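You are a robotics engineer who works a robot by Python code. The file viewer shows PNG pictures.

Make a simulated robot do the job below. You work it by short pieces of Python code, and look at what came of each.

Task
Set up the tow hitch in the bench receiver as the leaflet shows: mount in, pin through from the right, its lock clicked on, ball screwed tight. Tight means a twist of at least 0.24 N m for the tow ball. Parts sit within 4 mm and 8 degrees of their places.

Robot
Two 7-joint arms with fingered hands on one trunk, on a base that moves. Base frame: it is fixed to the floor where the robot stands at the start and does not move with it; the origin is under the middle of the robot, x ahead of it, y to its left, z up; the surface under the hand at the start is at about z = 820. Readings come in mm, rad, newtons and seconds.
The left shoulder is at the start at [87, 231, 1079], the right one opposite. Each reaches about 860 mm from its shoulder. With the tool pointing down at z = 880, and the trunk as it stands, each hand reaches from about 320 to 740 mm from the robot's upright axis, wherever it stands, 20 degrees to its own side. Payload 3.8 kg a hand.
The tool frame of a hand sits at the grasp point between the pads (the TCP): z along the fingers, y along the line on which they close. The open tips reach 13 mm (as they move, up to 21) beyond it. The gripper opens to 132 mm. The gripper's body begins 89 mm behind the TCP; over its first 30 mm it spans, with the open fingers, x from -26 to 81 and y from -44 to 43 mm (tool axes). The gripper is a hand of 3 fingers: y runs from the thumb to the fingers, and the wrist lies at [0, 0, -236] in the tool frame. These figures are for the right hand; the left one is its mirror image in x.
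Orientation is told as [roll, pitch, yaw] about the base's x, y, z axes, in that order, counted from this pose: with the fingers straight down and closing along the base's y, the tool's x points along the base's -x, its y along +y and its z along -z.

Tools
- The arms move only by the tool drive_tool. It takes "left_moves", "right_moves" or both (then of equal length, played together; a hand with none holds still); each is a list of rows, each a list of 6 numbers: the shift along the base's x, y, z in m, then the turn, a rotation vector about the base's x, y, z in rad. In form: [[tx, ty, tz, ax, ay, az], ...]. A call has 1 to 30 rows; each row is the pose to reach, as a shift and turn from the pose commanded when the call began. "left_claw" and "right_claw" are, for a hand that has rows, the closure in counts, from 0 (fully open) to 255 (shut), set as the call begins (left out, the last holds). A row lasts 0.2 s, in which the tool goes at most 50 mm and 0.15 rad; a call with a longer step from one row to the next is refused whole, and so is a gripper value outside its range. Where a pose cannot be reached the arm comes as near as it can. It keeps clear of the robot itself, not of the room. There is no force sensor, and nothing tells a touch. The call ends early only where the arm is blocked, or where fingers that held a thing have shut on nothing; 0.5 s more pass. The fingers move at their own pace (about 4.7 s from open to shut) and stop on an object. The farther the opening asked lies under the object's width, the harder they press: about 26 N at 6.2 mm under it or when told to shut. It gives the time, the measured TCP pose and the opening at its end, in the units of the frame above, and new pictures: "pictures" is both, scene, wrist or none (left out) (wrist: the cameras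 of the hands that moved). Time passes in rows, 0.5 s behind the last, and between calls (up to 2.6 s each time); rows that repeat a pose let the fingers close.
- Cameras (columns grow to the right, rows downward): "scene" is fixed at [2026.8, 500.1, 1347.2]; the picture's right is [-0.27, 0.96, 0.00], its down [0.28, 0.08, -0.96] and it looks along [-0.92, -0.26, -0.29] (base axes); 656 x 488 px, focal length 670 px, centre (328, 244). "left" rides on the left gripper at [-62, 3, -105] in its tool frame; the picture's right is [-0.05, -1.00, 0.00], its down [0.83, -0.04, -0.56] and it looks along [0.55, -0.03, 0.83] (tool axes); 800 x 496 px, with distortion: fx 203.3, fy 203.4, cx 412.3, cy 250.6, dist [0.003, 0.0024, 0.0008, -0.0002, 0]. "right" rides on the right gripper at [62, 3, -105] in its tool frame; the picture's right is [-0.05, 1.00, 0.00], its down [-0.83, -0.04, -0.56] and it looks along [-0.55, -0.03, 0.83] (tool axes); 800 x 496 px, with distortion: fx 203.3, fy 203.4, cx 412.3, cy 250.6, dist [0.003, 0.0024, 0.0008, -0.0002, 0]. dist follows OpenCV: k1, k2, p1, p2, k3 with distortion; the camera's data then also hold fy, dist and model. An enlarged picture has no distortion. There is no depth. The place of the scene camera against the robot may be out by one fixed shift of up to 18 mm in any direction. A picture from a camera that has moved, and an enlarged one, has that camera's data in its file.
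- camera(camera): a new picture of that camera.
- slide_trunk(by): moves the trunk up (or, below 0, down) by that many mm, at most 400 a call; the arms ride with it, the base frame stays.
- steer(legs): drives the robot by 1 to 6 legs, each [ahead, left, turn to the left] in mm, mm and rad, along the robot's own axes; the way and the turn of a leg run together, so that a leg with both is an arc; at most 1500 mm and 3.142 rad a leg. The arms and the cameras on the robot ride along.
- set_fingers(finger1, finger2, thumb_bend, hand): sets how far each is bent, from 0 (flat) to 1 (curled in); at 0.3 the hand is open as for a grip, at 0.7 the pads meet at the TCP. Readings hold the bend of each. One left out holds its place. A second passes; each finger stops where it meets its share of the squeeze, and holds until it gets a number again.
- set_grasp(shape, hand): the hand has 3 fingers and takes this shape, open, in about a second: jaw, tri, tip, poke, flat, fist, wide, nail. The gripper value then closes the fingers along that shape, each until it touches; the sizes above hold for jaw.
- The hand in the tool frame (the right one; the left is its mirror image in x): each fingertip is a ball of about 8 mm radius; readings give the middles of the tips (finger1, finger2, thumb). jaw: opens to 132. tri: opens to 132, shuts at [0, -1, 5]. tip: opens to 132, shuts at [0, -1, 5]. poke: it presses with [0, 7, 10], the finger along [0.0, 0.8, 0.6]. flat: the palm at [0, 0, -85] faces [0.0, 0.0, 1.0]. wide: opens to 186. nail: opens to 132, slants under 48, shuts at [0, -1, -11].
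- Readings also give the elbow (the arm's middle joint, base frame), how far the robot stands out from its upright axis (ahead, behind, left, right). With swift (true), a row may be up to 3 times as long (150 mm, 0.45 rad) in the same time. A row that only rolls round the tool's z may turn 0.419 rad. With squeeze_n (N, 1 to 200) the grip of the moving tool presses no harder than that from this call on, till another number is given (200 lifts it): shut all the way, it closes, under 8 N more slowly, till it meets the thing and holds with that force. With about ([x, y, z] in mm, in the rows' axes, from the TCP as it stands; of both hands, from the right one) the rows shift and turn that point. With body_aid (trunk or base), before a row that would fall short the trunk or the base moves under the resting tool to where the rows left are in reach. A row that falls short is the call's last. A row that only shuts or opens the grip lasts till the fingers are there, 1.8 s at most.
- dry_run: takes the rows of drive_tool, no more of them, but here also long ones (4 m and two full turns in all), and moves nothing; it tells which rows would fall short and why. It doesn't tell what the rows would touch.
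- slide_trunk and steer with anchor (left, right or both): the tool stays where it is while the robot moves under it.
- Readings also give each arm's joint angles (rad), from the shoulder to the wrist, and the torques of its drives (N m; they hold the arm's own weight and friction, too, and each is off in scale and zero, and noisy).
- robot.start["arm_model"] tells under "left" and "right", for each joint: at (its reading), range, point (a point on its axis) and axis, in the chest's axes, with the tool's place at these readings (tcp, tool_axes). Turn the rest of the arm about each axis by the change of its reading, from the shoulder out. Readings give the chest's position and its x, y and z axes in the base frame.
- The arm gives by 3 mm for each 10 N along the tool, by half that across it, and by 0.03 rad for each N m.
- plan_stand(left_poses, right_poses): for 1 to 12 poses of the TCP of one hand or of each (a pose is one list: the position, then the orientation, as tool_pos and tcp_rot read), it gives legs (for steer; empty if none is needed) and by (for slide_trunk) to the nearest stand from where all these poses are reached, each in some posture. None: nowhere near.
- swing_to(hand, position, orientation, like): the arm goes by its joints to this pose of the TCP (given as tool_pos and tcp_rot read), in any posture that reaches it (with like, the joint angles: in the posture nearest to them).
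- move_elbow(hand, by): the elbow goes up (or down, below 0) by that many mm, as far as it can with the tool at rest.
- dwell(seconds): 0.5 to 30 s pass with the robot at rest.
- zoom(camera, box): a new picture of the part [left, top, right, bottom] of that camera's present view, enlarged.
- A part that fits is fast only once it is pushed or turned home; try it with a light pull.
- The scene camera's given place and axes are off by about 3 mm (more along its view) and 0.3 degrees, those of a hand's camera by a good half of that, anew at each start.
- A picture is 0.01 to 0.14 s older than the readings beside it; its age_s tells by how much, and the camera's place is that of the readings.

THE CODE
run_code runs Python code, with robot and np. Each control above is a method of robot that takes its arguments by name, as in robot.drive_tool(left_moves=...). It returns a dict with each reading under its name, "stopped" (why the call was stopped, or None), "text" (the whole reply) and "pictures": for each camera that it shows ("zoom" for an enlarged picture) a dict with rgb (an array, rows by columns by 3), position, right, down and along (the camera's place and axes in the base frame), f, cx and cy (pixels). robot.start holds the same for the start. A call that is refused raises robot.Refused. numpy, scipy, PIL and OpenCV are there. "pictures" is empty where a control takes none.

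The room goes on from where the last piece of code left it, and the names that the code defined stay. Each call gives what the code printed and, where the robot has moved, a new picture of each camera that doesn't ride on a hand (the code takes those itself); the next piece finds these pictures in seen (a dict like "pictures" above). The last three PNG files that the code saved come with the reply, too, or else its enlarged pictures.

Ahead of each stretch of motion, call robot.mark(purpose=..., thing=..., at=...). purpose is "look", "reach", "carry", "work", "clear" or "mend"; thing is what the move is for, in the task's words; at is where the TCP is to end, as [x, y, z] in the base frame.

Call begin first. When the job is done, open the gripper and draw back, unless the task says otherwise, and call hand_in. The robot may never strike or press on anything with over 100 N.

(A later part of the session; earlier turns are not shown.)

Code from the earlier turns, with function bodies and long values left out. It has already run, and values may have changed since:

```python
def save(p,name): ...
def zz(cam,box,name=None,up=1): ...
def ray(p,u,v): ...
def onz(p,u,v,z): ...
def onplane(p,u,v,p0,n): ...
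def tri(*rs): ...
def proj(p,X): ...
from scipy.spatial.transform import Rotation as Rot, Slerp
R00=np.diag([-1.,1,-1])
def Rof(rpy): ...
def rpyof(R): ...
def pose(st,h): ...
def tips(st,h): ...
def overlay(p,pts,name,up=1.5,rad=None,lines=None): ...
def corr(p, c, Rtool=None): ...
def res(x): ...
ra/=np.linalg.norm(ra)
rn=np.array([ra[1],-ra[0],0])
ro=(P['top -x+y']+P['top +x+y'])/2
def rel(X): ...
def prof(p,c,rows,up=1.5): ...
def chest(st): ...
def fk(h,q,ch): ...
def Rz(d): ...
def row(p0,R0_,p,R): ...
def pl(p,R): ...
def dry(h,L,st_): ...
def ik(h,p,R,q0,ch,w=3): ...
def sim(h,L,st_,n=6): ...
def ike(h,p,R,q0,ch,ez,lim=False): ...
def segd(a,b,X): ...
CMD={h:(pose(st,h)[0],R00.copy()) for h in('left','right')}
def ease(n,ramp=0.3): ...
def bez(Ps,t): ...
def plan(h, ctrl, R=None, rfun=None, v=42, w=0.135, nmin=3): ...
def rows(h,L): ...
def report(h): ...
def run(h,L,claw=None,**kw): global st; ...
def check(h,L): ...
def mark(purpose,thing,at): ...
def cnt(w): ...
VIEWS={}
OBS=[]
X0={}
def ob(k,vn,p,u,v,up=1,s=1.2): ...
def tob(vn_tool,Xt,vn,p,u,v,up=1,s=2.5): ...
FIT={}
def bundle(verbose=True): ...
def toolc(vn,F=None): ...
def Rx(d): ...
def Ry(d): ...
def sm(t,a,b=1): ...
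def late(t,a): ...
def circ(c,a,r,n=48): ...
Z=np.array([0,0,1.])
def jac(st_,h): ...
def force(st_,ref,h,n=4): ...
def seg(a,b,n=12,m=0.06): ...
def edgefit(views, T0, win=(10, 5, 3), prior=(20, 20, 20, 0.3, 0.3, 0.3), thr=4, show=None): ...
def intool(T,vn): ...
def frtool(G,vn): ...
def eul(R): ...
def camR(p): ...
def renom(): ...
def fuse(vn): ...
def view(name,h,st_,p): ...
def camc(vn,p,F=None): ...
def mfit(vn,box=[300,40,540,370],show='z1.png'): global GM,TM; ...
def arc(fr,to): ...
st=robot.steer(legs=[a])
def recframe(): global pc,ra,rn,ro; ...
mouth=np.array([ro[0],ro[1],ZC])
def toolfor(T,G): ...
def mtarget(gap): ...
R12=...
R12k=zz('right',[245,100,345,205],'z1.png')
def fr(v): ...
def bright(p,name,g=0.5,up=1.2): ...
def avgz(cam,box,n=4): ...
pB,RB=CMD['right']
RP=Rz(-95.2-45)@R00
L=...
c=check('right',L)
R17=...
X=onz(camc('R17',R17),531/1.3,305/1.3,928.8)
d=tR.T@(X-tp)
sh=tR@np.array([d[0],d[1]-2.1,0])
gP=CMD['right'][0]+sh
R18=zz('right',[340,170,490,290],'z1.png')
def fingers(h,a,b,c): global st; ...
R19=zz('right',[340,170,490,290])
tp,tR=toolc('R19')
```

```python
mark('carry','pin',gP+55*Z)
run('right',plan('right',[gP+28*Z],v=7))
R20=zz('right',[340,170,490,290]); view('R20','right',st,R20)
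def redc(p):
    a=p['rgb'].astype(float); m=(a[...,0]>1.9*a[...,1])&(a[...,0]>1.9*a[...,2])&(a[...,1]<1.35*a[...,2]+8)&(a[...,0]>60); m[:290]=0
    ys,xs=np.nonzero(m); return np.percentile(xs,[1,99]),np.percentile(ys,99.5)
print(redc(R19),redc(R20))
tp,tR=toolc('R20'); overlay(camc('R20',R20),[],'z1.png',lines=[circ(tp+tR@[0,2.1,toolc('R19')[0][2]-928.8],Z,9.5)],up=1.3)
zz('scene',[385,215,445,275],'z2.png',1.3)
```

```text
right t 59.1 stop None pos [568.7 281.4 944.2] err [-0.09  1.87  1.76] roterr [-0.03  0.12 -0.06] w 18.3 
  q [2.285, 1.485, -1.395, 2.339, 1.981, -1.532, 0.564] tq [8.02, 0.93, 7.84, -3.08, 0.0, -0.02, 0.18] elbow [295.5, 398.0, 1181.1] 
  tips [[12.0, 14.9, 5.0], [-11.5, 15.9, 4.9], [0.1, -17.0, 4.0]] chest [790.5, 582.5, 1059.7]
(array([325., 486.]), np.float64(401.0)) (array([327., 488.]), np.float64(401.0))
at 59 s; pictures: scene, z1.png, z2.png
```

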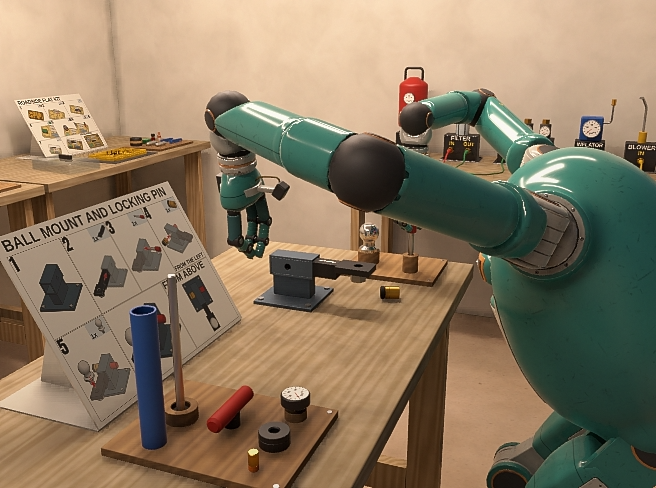

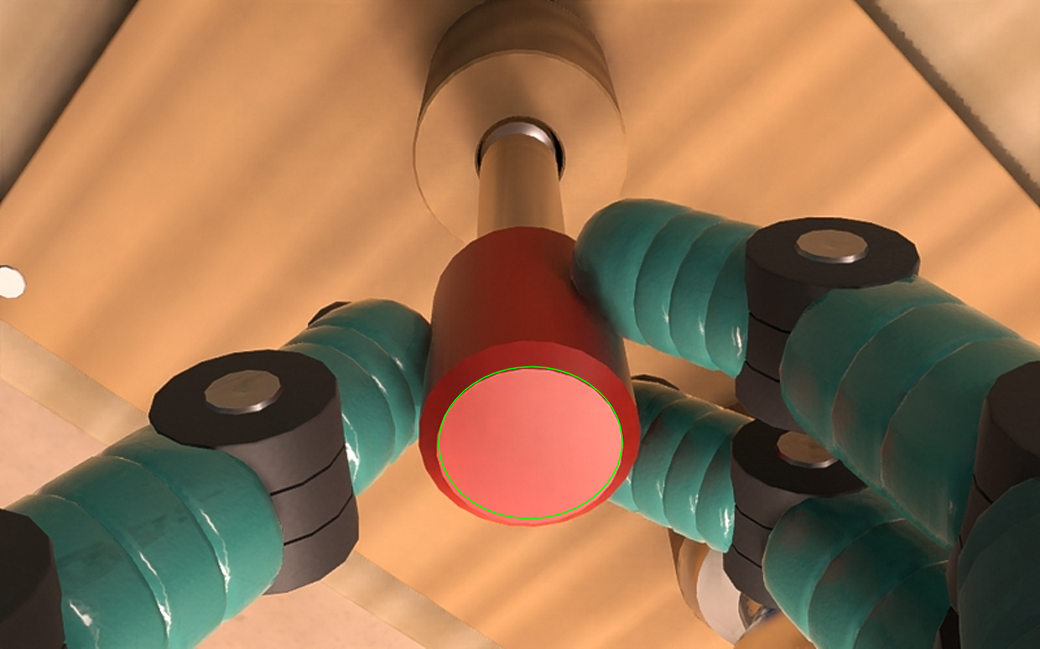

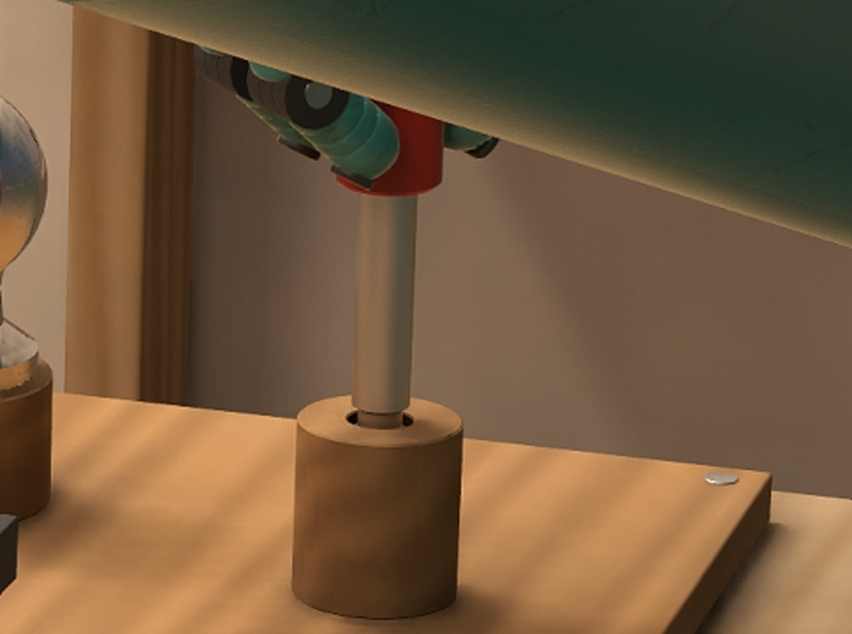

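```python
pc=mouth-54.6*ra; pc[2]=894.7
RpinIns=np.stack([Z,-ra,rn],1)
BALL=np.array([528.5,172,905.])
def clear_ball(p,R):
    W=lambda v:p+R@np.array(v,float)
    return min(segd(W([0,0,0]),W([0,0,85]),BALL)-7,segd(W([0,55,-42]),W([0,0,5]),BALL)-25,segd(W([0,-55,-42]),W([0,0,5]),BALL)-14,segd(W([0,-55,-42]),W([0,-28,-85]),BALL)-14,segd(W([0,0,-100]),W([0,0,-236]),BALL)-45)-24
def about(axis,deg): return Rot.from_rotvec(np.array(axis,float)*np.radians(deg)).as_matrix()
Rmid=about(ra,14)@RpinIns; print(Rmid[:,2])
pmid=pc-122*rn+52*Z
p0_,R0_=CMD['right']; rv=Rot.from_matrix(Rmid@R0_.T).as_rotvec()
L=plan('right',[p0_+60*Z,p0_+70*Z,pmid+[0,70,50],pmid],rfun=lambda t:Rot.from_rotvec(rv*late(t,.17)).as_matrix()@R0_,v=24,w=0.12)
print(len(L),check('right',L))
for p,R in L: print(p,p+R@[0,2,83],round(clear_ball(p,R)))
sim('right',L[3::4]+L[-1:]+[(pc-115*rn,RpinIns),(pc-40*rn,RpinIns)],st,n=2)
```

```text
[ 0.97 -0.09 -0.24]
17 every row is in reach
right fingertips at the last pose, as now bent (base frame): [[658.0, 58.0, 958.0], [652.0, 58.0, 935.0], [657.0, 90.0, 947.0]]
[568.79 279.52 948.7 ] [570.07 277.98 865.7 ] 71
[569.17 278.88 965.  ] [570.45 277.35 882.  ] 78
[573.05 272.11 985.32] [576.32 271.16 902.36] 80
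[580.08 259.41 994.03] [591.46 260.62 911.8 ] 78
[586.84 246.8  996.86] [606.33 249.72 916.21] 79
[593.69 233.61 997.54] [621.17 237.77 919.3 ] 78
[600.64 219.79 996.86] [635.88 224.71 921.85] 75
[607.65 205.34 995.16] [650.32 210.52 924.13] 74
[614.66 190.27 992.58] [664.33 195.22 926.24] 75
[621.57 174.63 989.17] [677.74 178.85 928.17] 77
[628.29 158.43 984.92] [690.34 161.45 929.85] 80
[634.67 141.73 979.79] [701.93 143.06 931.13] 71
[640.52 124.58 973.64] [712.23 123.78 931.82] 62
[645.52 107.05 966.27] [720.89 103.71 931.62] 55
[649.1   89.87 957.65] [727.19  83.71 930.15] 49
[650.5   77.19 950.01] [730.07  68.73 927.87] 46
[650.64  72.36 946.7 ] [730.65  62.98 926.62] 45
right [580.08 259.41 994.03] [ 2.33  1.49 -1.34  2.17  2.13 -1.56  0.5 ] 0.0 elbow [ 295.  401. 1188.]
right [607.65 205.34 995.16] [ 2.16  1.52 -1.34  1.95  2.33 -1.32  0.39] 0.0 elbow [ 285.  402. 1163.]
right [634.67 141.73 979.79] [ 1.93  1.46 -1.32  1.76  2.6  -1.07  0.23] 0.0 elbow [ 284.  385. 1122.]
right [650.5   77.19 950.01] [ 1.6   1.3  -1.14  1.56  2.86 -0.93  0.05] 0.0 elbow [ 293.  363. 1047.]
right [650.64  72.36 946.7 ] [ 1.55  1.28 -1.09  1.55  2.86 -0.93  0.05] 0.0 elbow [ 294.  362. 1037.]
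right [657.61  71.72 894.7 ] [ 1.23  1.06 -0.8   1.41  2.86 -1.02 -0.13] 0.0 elbow [316. 370. 938.]
right [732.29  64.84 894.7 ] [ 1.3   0.94 -0.86  1.45  2.81 -0.86 -0.09] 0.0 elbow [347. 343. 927.]
at 59 s; pictures: scene
```

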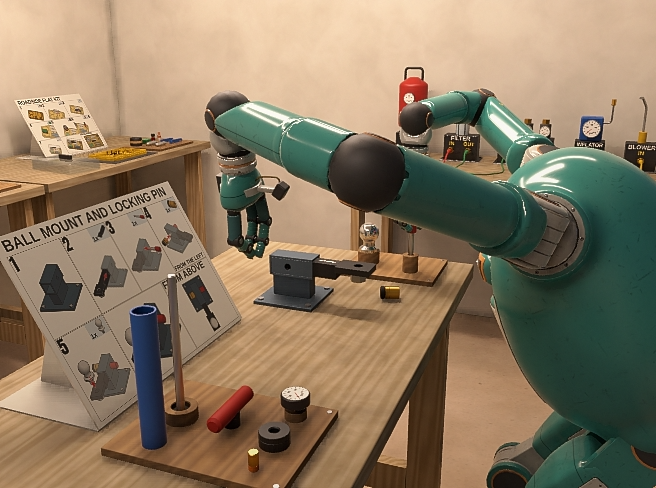

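```python
mark('carry','pin',pc-115*rn)
run('right',L)
R21=zz('right',[340,170,490,290],'z1.png',1.3); view('R21','right',st,R21); print(redc(R21))
S21=zz('scene',[265,205,365,290],'z2.png',1.5)
L21=zz('left',[120,150,300,270],'z3.png',1.3); view('L21','left',st,L21)
```

```text
right t 62.9 stop None pos [651.3  73.3 947. ] err [0.66 0.94 0.3 ] roterr [-0.08  0.15 -0.14] w 18.2 
  q [1.48, 1.251, -0.972, 1.55, 2.766, -0.941, 0.122] tq [10.98, 6.01, 10.63, 0.33, 0.91, 0.14, 0.16] elbow [295.6, 366.0, 1022.6] 
  tips [[12.0, 14.9, 5.0], [-11.5, 15.9, 4.9], [0.1, -17.0, 4.0]] chest [790.5, 582.6, 1060.0]
(array([326., 487.]), np.float64(400.0))
at 63 s; pictures: scene, z1.png, z2.png, z3.png
```

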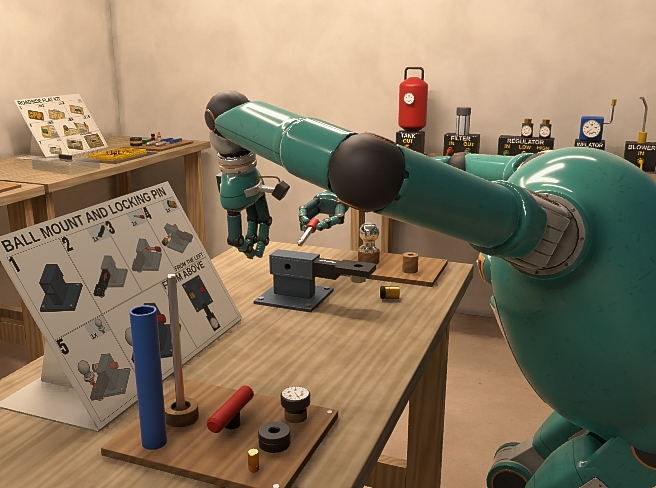

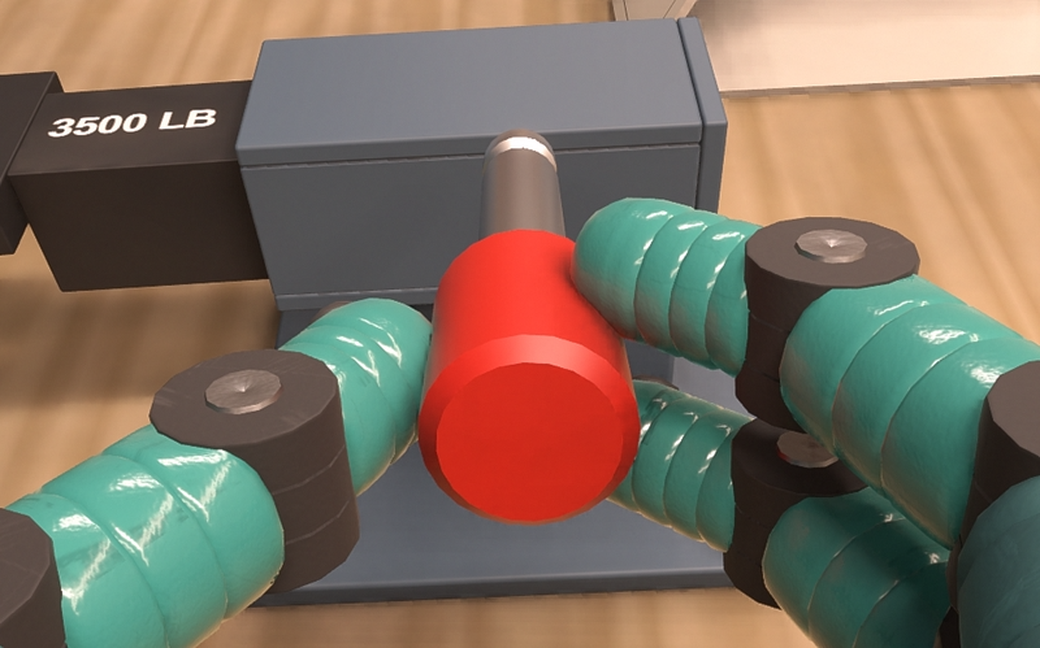

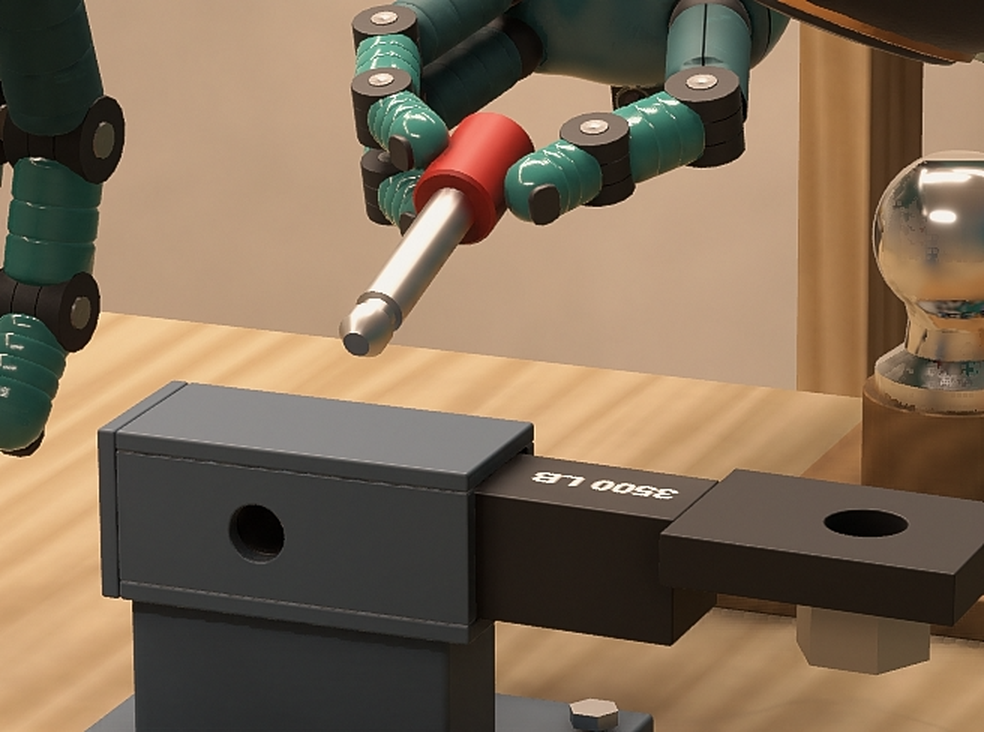

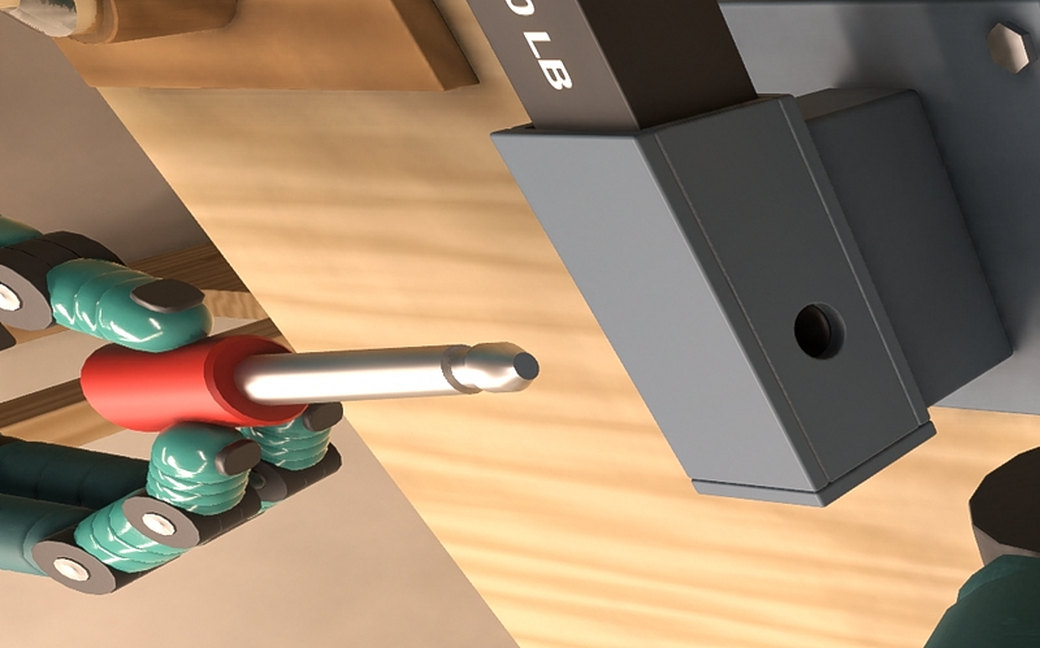

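```python
for k in ['R2','R3','R4','R5','R6','R7','R9','L2','L3','R13','R14']:
    if k in VIEWS: VIEWS.pop(k)
for k,u in {'top -x+y':(490,134),'top +x+y':(635,136),'top -x-y':(697,493),'top +x-y':(823,507),'bolt +x +y':(1007,47)}.items(): ob(k,'L21',L21,*u,up=1.3)
for k,u in {'top -x+y':(234,150),'top +x+y':(263,41),'top -x-y':(728,121),'top +x-y':(697,17)}.items(): ob(k,'R21',R21,*u,up=1.3)
for k,u in {'top -x+y':(293,456),'top +x+y':(744,444),'bolt -x -y':(213,293),'bolt +x -y':(850,275)}.items(): ob(k,'R12',R12,*u,up=1.3)
ob('tip21','S',S21,355.5,342.5,up=1.5); ob('tip21','L21',L21,527,366,up=1.3)
OBS[:]=[o_ for o_ in OBS if not(o_[0]=='bolt -x -y' and o_[1]=='R1')]
bundle(False); recframe(); print(FIT['right'][:3],FIT['left'][:3],FIT['V']['R21'])
tp,tR=toolc('R21'); print('tip',X0['tip21'],tR.T@(X0['tip21']-tp))
def inT(p,u,v,z): return tR.T@(onplane(p,u,v,tp+tR[:,2]*z,tR[:,2])-tp)
print('top',inT(camc('R21',R21),529/1.3,441/1.3,-12.8),'headbot',inT(camc('S',S21),455/1.5,206/1.5,19.2))
for z_ in (82,84): print(z_,inT(camc('S',S21),355.5/1.5,342.5/1.5,z_),inT(camc('L21',L21),527/1.3,366/1.3,z_))
```

```text
rec 84.75426124544943 [777.12 115.67 915.74] width 42.99295356633009 hole [-54.89  20.59 894.08]
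[ 1.74 -0.08 -1.47] [-0.86 -0.93 -1.55] [ 0.12 -0.09  0.09  0.   -0.   -0.  ]
tip [731.11  64.07 924.49] [-2.16  1.46 83.84]
top [  0.92   2.02 -12.8 ] headbot [ 1.44  0.43 19.2 ]
82 [-3.39  2.28 82.  ] [-3.91  2.27 82.  ]
84 [-2.12  1.29 84.  ] [-2.03  1.46 84.  ]
at 63 s; pictures: none, as the robot has not moved
```

```python
tipT=np.array([-2.5,1.6,83.6]); dT=tipT-np.array([0.9,2.0,-12.8]); dT/=np.linalg.norm(dT)
def align(a,b):
    c_=np.cross(a,b); s_=np.linalg.norm(c_); return Rot.from_rotvec(c_/max(s_,1e-12)*np.arctan2(s_,a@b)).as_matrix()
mouth=np.array([ro[0],ro[1],894.4]); pc=mouth-54.8*ra
RI=align(RpinIns@dT,rn)@RpinIns
off=toolc('R21')[0]-CMD['right'][0]; print('offset',off); CMD['right']=(CMD['right'][0]+np.array([0.2,1.2,0.6]),CMD['right'][1])
pI=pc-(21.6+5)*rn-RI@tipT
L=plan('right',[pI-8*rn+3*Z,pI],RI,v=12,w=0.06); c=check('right',L); print(len(L),c)
if c.startswith('every'):
    mark('carry','pin',pI); run('right',L); tq_pin=np.array(st['right_joint torques'])
    R22=zz('right',[365,160,465,230],'z1.png',1.3); view('R22','right',st,R22)
    S22=zz('scene',[255,185,425,310],'z2.png',1.5)
    L22=zz('left',[160,170,290,260],'z3.png',1.3); view('L22','left',st,L22)
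```

```text
offset [0.17 0.88 0.22]
8 every row is in reach
right fingertips at the last pose, as now bent (base frame): [[666.0, 58.0, 907.0], [667.0, 58.0, 883.0], [668.0, 90.0, 895.0]]
right t 64.9 stop None pos [663.   72.8 895.4] err [ 0.48 -0.31  1.45] roterr [ 0.22 -0.1   0.18] w 18.2 
  q [1.136, 0.96, -0.632, 1.401, 2.719, -1.051, -0.045] tq [10.47, 7.26, 9.47, 4.13, 1.12, 0.0, 0.2] elbow [331.7, 377.6, 906.2] 
  tips [[12.0, 14.9, 5.0], [-12.2, 14.4, 4.4], [0.1, -17.0, 4.0]] chest [789.5, 584.0, 1061.2]
at 65 s; pictures: scene, z1.png, z2.png, z3.png
```

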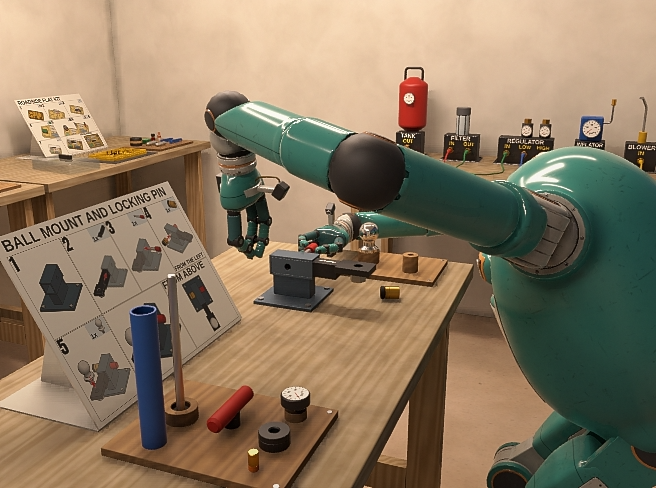

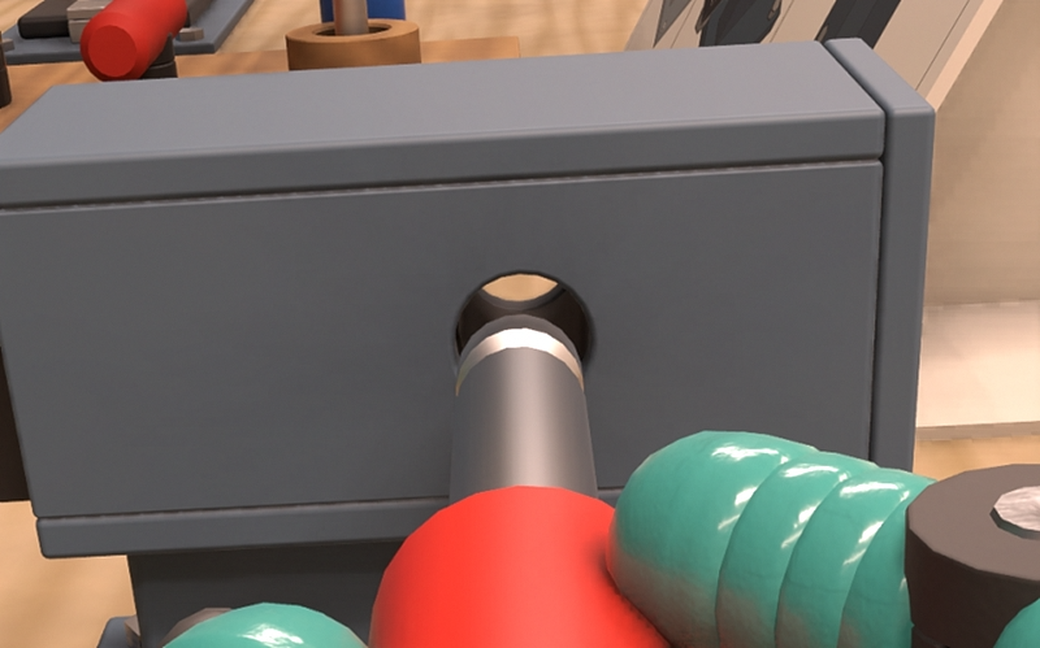

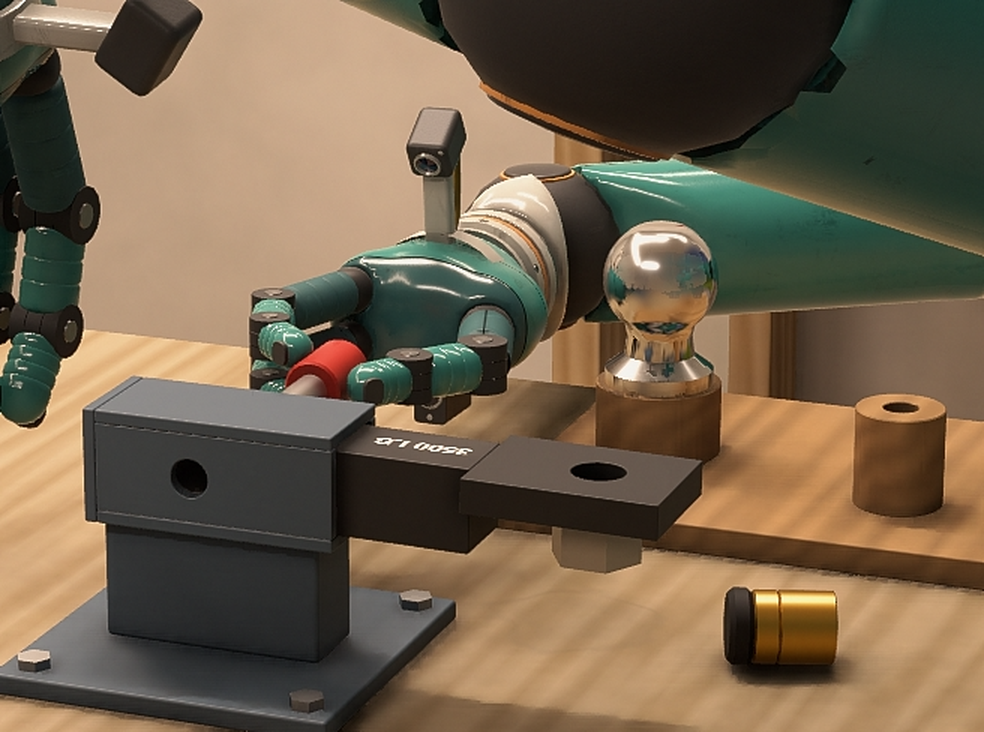

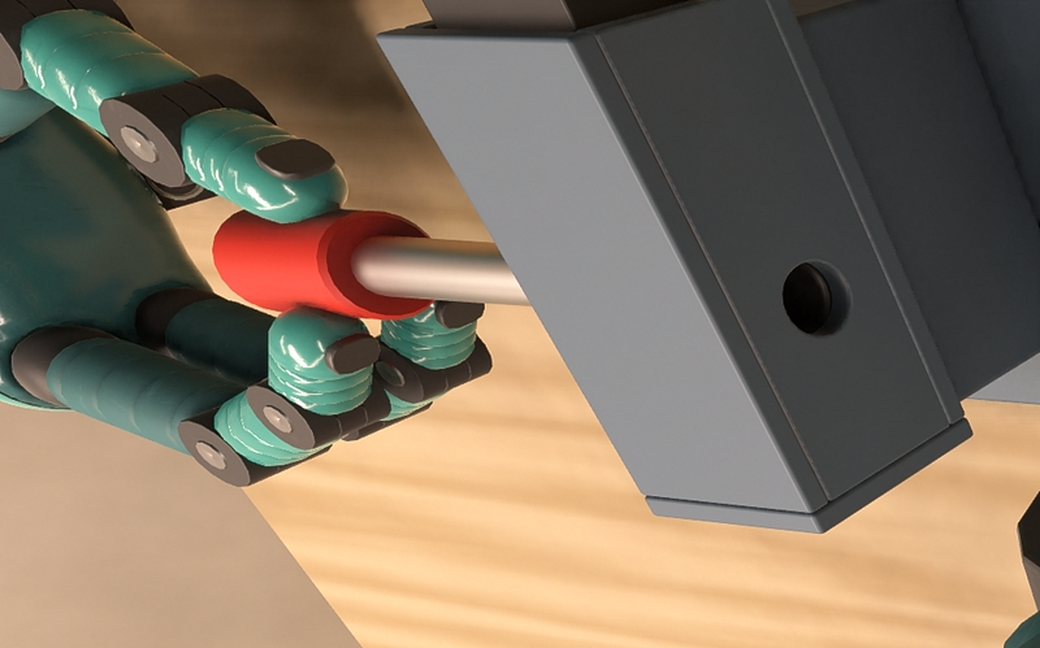

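```python
q=camc('R22',R22); tp,tR=toolc('R22'); tipW=tp+tR@tipT; dW=tR@dT
H=onplane(q,524.5/1.3,338/1.3,pc-21.6*rn,rn); print('hole',rel(H),'tip',rel(tipW),fr(dW)*57.3)
overlay(q,[],'z1.png',lines=[circ(H,rn,7.4),circ(tipW-14.5*dW,dW,6.35),circ(tipW-5*dW,dW,6.35)],up=1.3)
qq=np.array(st['right_joint angles']); ch=chest(st)
for d in (0,35,70):
    qq,e=ik('right',pI+d*rn,RI,qq,ch); a=fk('right',qq,ch)[2]; print(d,qq,a[3],'forearm axis to ball centre',segd(a[4],a[5],BALL))
```

```text
hole [-55.83 -21.6  896.15] tip [-54.91 -25.57 895.38] [ 0.17 57.3   0.07]
0 [ 1.14  0.96 -0.63  1.4   2.72 -1.05 -0.05] [328.62 377.13 906.88] forearm axis to ball centre 124.95257986054015
35 [ 1.17  0.91 -0.66  1.42  2.69 -0.98 -0.03] [342.33 365.93 901.81] forearm axis to ball centre 98.11828941014036
70 [ 1.2   0.86 -0.7   1.43  2.66 -0.91 -0.02] [358.2  353.82 897.47] forearm axis to ball centre 73.74174413778834
at 65 s; pictures: z1.png
```

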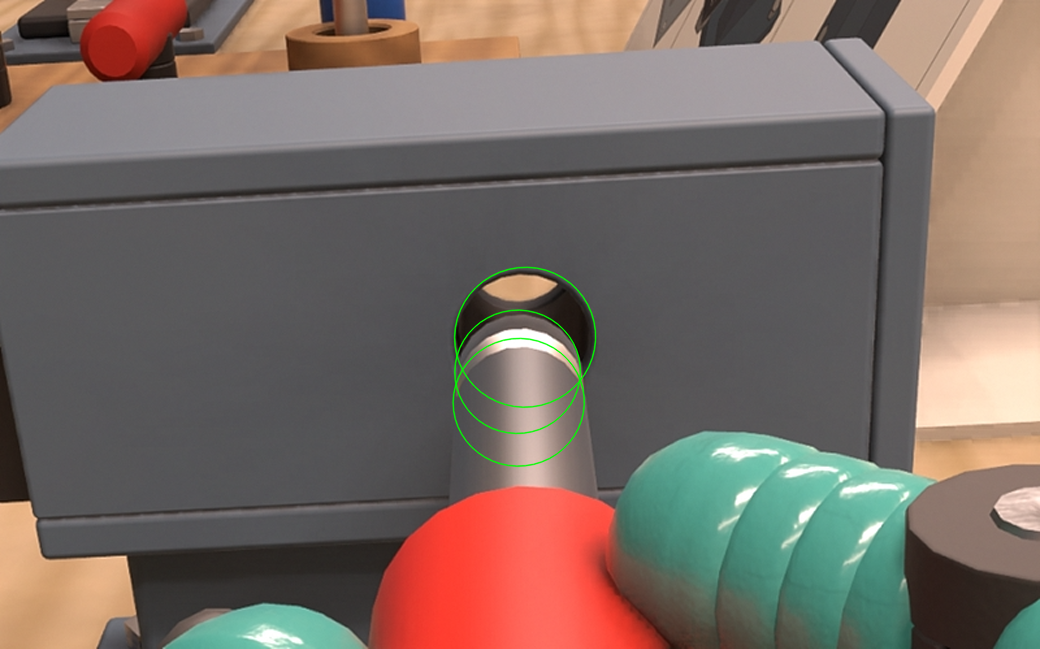

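```python
pJ=pI+1.1*Z-0.7*ra
mark('work','pin',pJ+68*rn)
run('right',[(pJ+d*rn,RI) for d in(1,4,8,13,18,22)])
F=fr(force(st,tq_pin,'right')); R23=zz('right',[340,170,490,290],'z1.png',1.3); rc=redc(R23); print('F',F,rc)
if abs(rc[1]-400)<7 and not st['stopped']:
    run('right',plan('right',[pJ+64*rn],v=7))
    F=fr(force(st,tq_pin,'right')); R23=zz('right',[340,170,490,290],'z1.png',1.3); print('F',F,redc(R23))
view('R23','right',st,R23)
S23=zz('scene',[255,205,395,310],'z2.png',1.5)
L23=zz('left',[160,160,310,260],'z3.png',1.3); view('L23','left',st,L23)
a=fk('right',st['right_joint angles'],chest(st))[2]; print(segd(a[4],a[5],BALL))
```

```text
right t 66.3 stop None pos [684.2  71.1 895.3] err [-0.17  0.69  0.25] roterr [0.3  0.08 0.24] w 18.2 
  q [1.093, 0.838, -0.471, 1.415, 2.505, -1.066, 0.096] tq [10.43, 6.38, 9.15, 4.93, 1.02, 0.08, 0.2] elbow [355.0, 377.6, 877.0] 
  tips [[12.0, 14.9, 5.0], [-12.2, 14.4, 4.4], [0.1, -17.0, 4.0]] chest [791.2, 582.8, 1060.4]
F [-0.66 -1.92  0.08] (array([326., 487.]), np.float64(400.0))
right t 68.4 stop None pos [726.1  66.7 895.2] err [-0.09  0.13  0.15] roterr [0.27 0.13 0.18] w 18.2 
  q [1.114, 0.74, -0.461, 1.433, 2.391, -1.012, 0.161] tq [11.31, 5.0, 8.18, 5.63, 1.05, 0.2, 0.19] elbow [380.1, 363.8, 861.1] 
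  tips [[12.0, 14.9, 5.0], [-12.2, 14.4, 4.4], [0.1, -17.0, 4.0]] chest [791.1, 583.0, 1060.8]
F [-0.34 -5.99 -0.06] (array([326., 487.]), np.float64(401.0))
73.46074259962292
at 68 s; pictures: scene, z1.png, z2.png, z3.png
```

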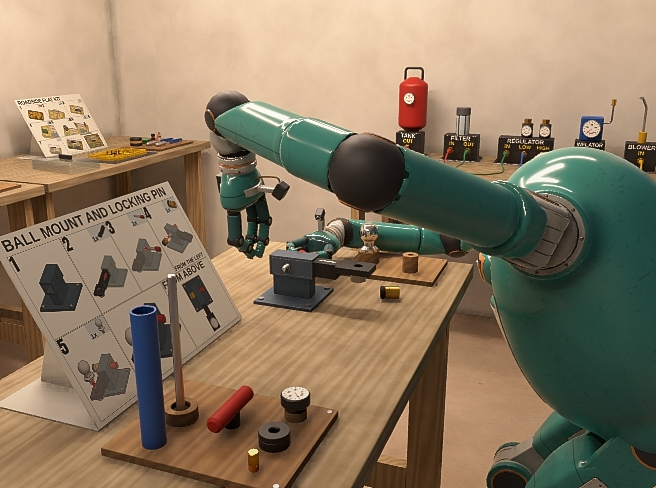

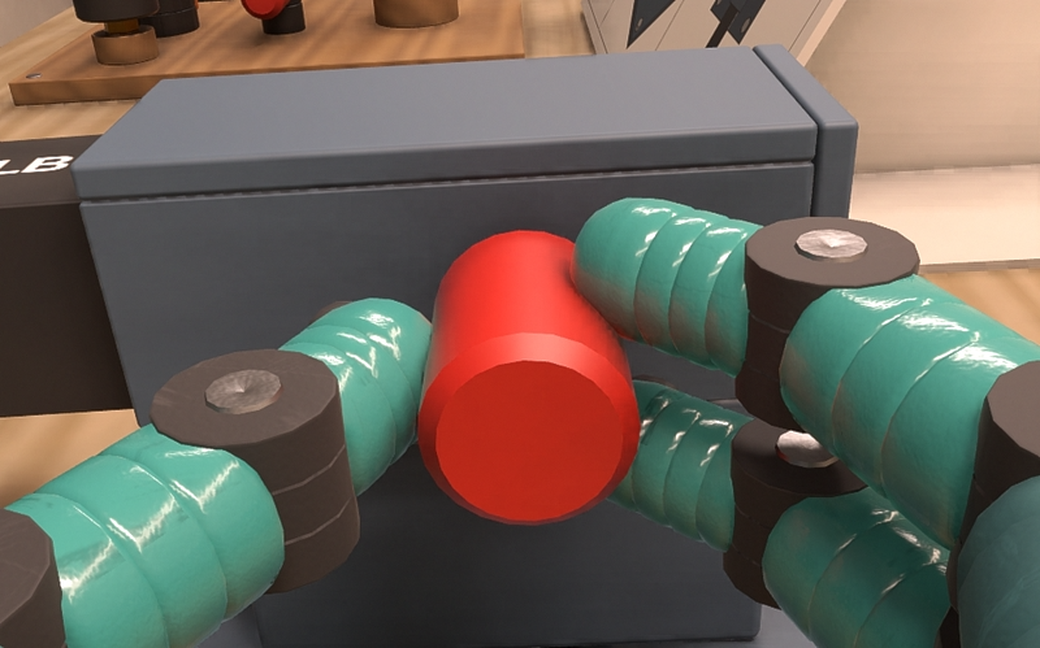

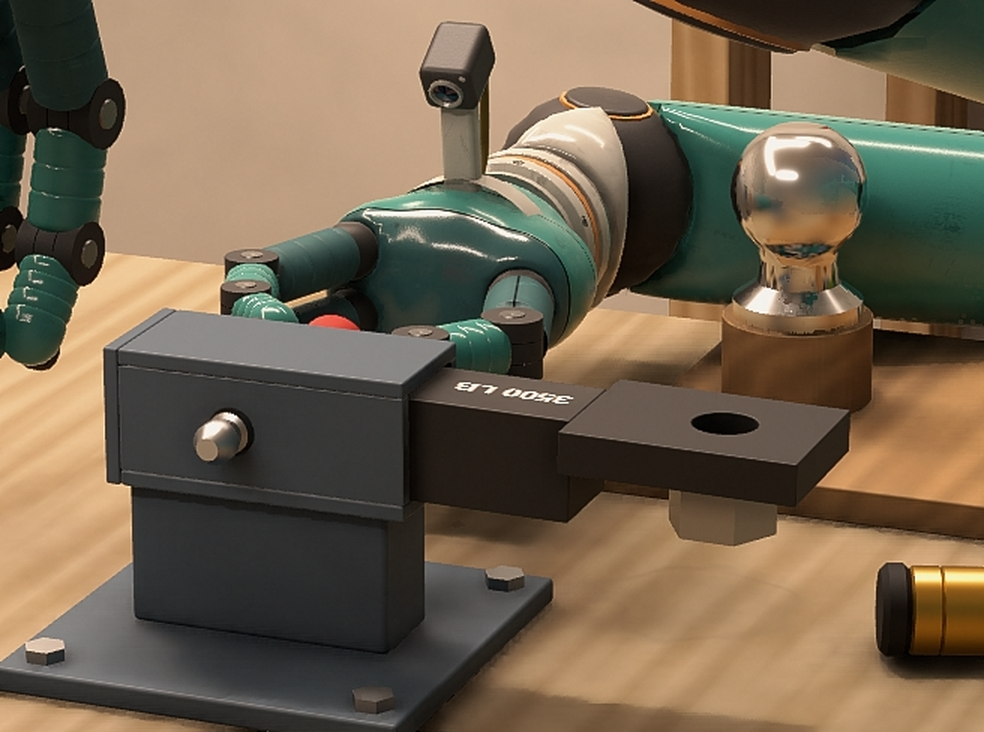

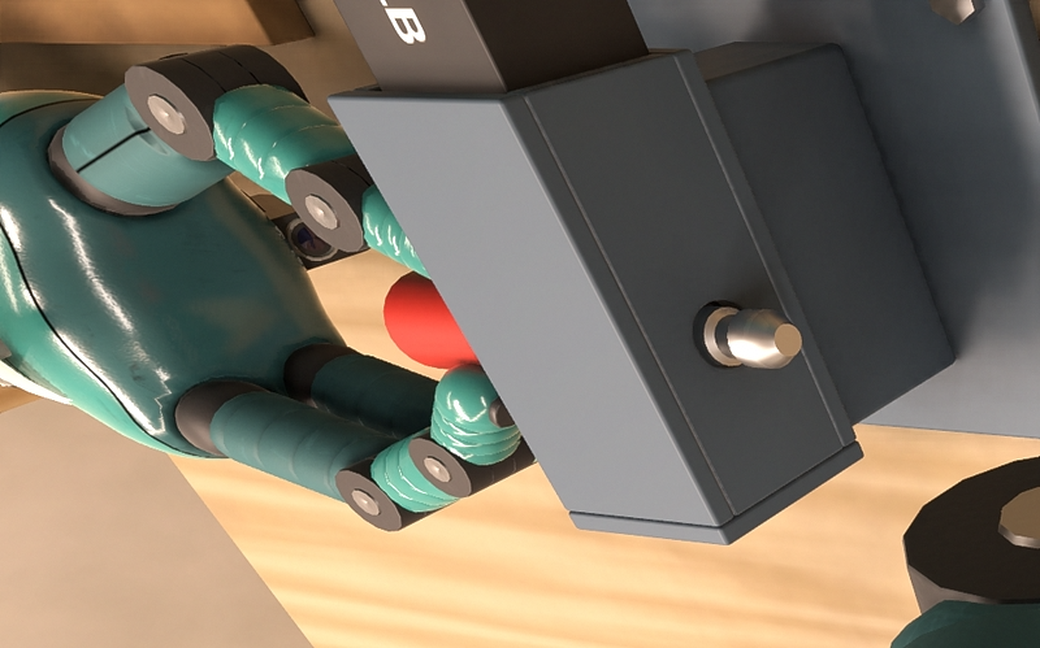

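```python
print(fk('right',st['right_joint angles'],chest(st))[2][3:6])
st=robot.move_elbow(hand='right',by=55); report('right')
run('right',[(pJ+d*rn,RI) for d in(66.5,68.5,69.5)])
R24=zz('right',[340,170,490,290],'z1.png',1.3); print(redc(R24)); view('R24','right',st,R24)
S24=zz('scene',[255,205,395,310],'z2.png',1.5)
L24=zz('left',[160,160,310,260],'z3.png',1.3); view('L24','left',st,L24)
a=fk('right',st['right_joint angles'],chest(st))[2]; print(segd(a[4],a[5],BALL))
```

```text
[[379.56 364.09 863.33]
 [402.93 267.26 858.75]
 [492.96  88.63 889.09]]
right t 69.4 stop None pos [725.9  66.5 895.4] err [-0.29 -0.07  0.35] roterr [ 0.25 -0.04  0.07] w 18.2 
  q [1.25, 0.916, -0.801, 1.438, 2.786, -0.887, -0.089] tq [10.75, 5.11, 9.99, 3.5, 0.98, -0.16, 0.15] elbow [347.0, 348.9, 916.3] 
  tips [[12.0, 14.9, 5.0], [-12.2, 14.4, 4.4], [0.1, -17.0, 4.0]] chest [791.0, 583.6, 1059.8]
right t 70.4 stop None pos [731.8  67.3 894.1] err [ 0.13  1.24 -0.95] roterr [ 0.31 -0.09  0.01] w 18.2 
  q [1.218, 0.876, -0.73, 1.44, 2.693, -0.895, -0.028] tq [11.27, 5.43, 10.04, 4.0, 0.89, -0.09, 0.21] elbow [353.8, 353.1, 901.4] 
  tips [[12.0, 14.9, 5.0], [-12.2, 14.4, 4.4], [0.1, -17.0, 4.0]] chest [790.8, 583.6, 1060.3]
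(array([326., 487.]), np.float64(401.0))
73.7390328659349
at 70 s; pictures: scene, z1.png, z2.png, z3.png
```

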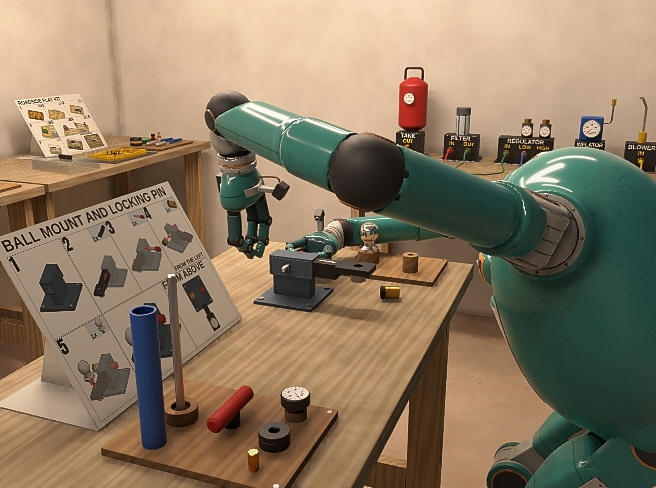

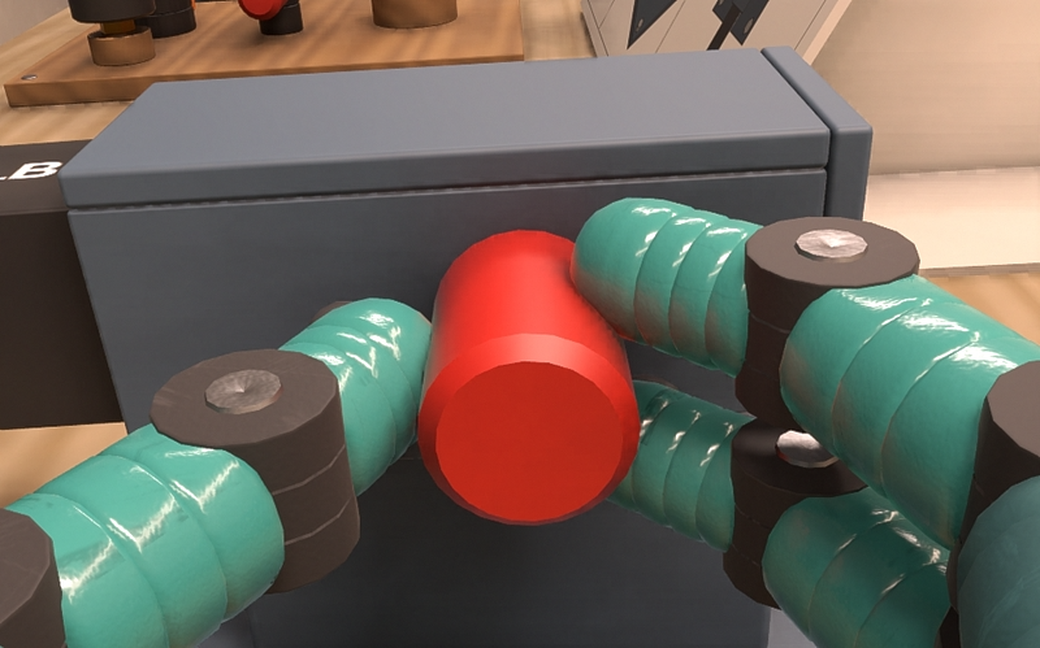

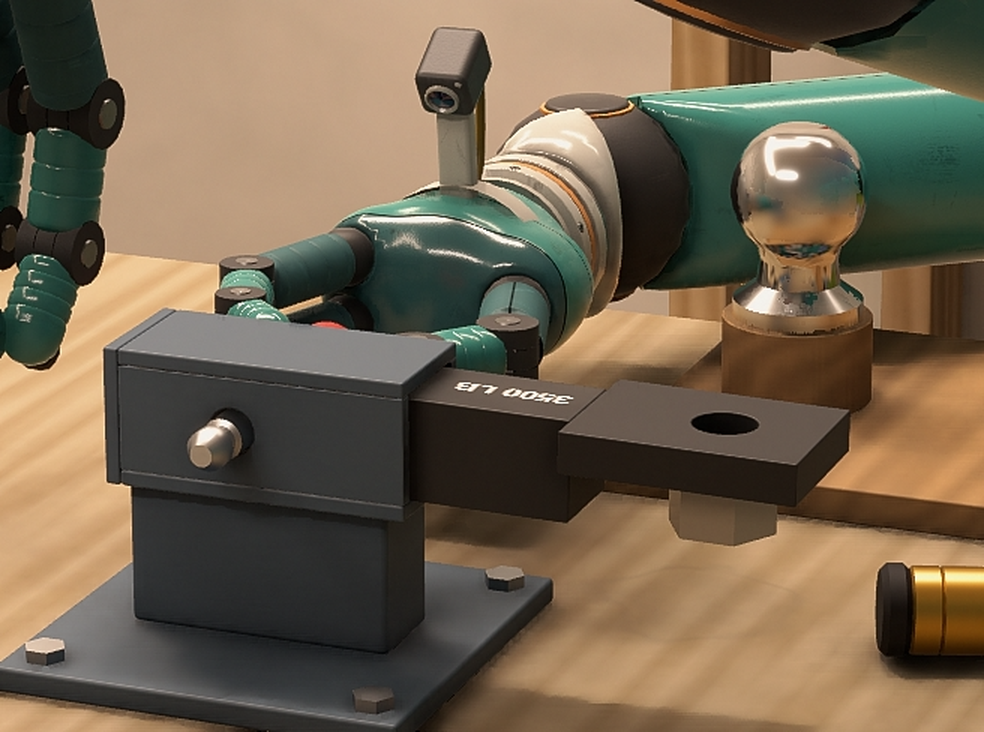

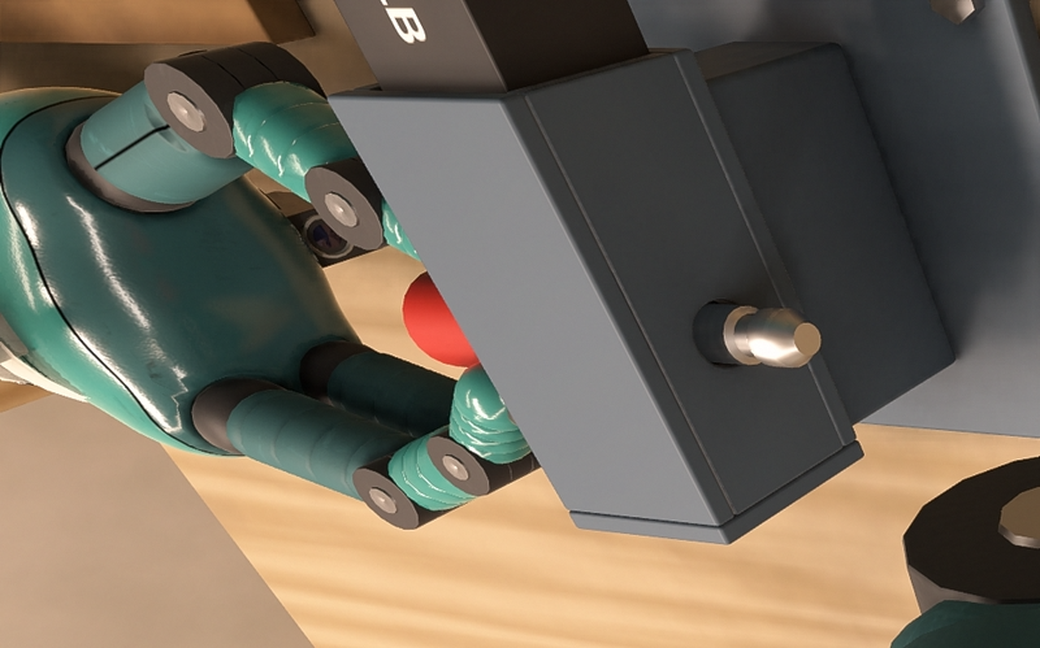

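```python
print(st['left_joint angles'])
def online(p,u,v,c,d):
    o_,r_=ray(p,u,v); X,e=tri((o_,r_),(c,d)); return (X-c)@d,e
print(online(camc('L21',L23),786/1.3,340/1.3,pc,rn),online(camc('L21',L24),807/1.3,339/1.3,pc,rn),online(camc('S',S24),201/1.5,457/1.5,pc,rn))
def cylS(secs,discs=(),mask=None):
    # body of revolution about the object's x: silhouettes of (x0,x1,r) and outer halves of the rims (x,r,sign)
    def S(T,p):
        c=T[1].T@(p['position']-T[0]); rho=np.hypot(c[1],c[2]); a0=np.arctan2(c[2],c[1]); out=[]
        for x0,x1,r_,n_ in secs:
            for s_ in(1,-1):
                a=a0+s_*np.arccos(min(1,r_/rho)); e=np.array([0,np.cos(a),np.sin(a)])*r_; out+=seg(e+[x0,0,0],e+[x1,0,0],n_)
        for x_,r_,sg in discs:
            base=a0+(np.pi if (c[0]-x_)*sg>0 else 0)
            for a in base+np.linspace(-1.1,1.1,12): out.append((np.array([x_,r_*np.cos(a),r_*np.sin(a)]),np.array([0,-np.sin(a),np.cos(a)])))
        return [o_ for o_ in out if mask is None or mask(o_[0])]
    return S
LKS=cylS([(-27,-1,13.4,10),(-36,-31,14.25,3)],[(-0.3,13.2,1),(-38.5,12.3,-1)])
q=camc('R12',R12k); m_=onz(q,480,195,834); c_=onz(q,612,415,834.3); print(m_,c_,np.linalg.norm(m_-c_)); yw=np.degrees(np.arctan2(*(m_-c_)[1::-1])); print(yw)
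L24k=zz('left',[120,0,230,75]); S24k=zz('scene',[360,270,420,315])
TL=edgefit([(q,LKS),(camc('L21',L24k),LKS),(camc('S',S24k),LKS)],(m_,Rz(yw)),win=(20,12,8,6),prior=(5,5,1,.001,.03,.2),thr=10,show=['z1.png','z2.png','z3.png']); print(TL[0],eul(TL[1]))
```

```text
[2.412, 1.52, -1.656, 1.606, -1.005, 1.553, 2.063]
(np.float64(37.47602004748584), [0.35, 0.35]) (np.float64(42.979283534179714), [0.07, 0.07]) (np.float64(43.66681566662512), [0.43, 0.43])
[719.32 280.27 834.  ] [728.91 244.05 834.3 ] 37.46302481617563
104.83205516217461
  fit n 128 med 1.12 p90 3.98
[718.28 279.82 833.19] [  0.05   1.78 108.31]
at 70 s; pictures: z1.png, z2.png, z3.png
```

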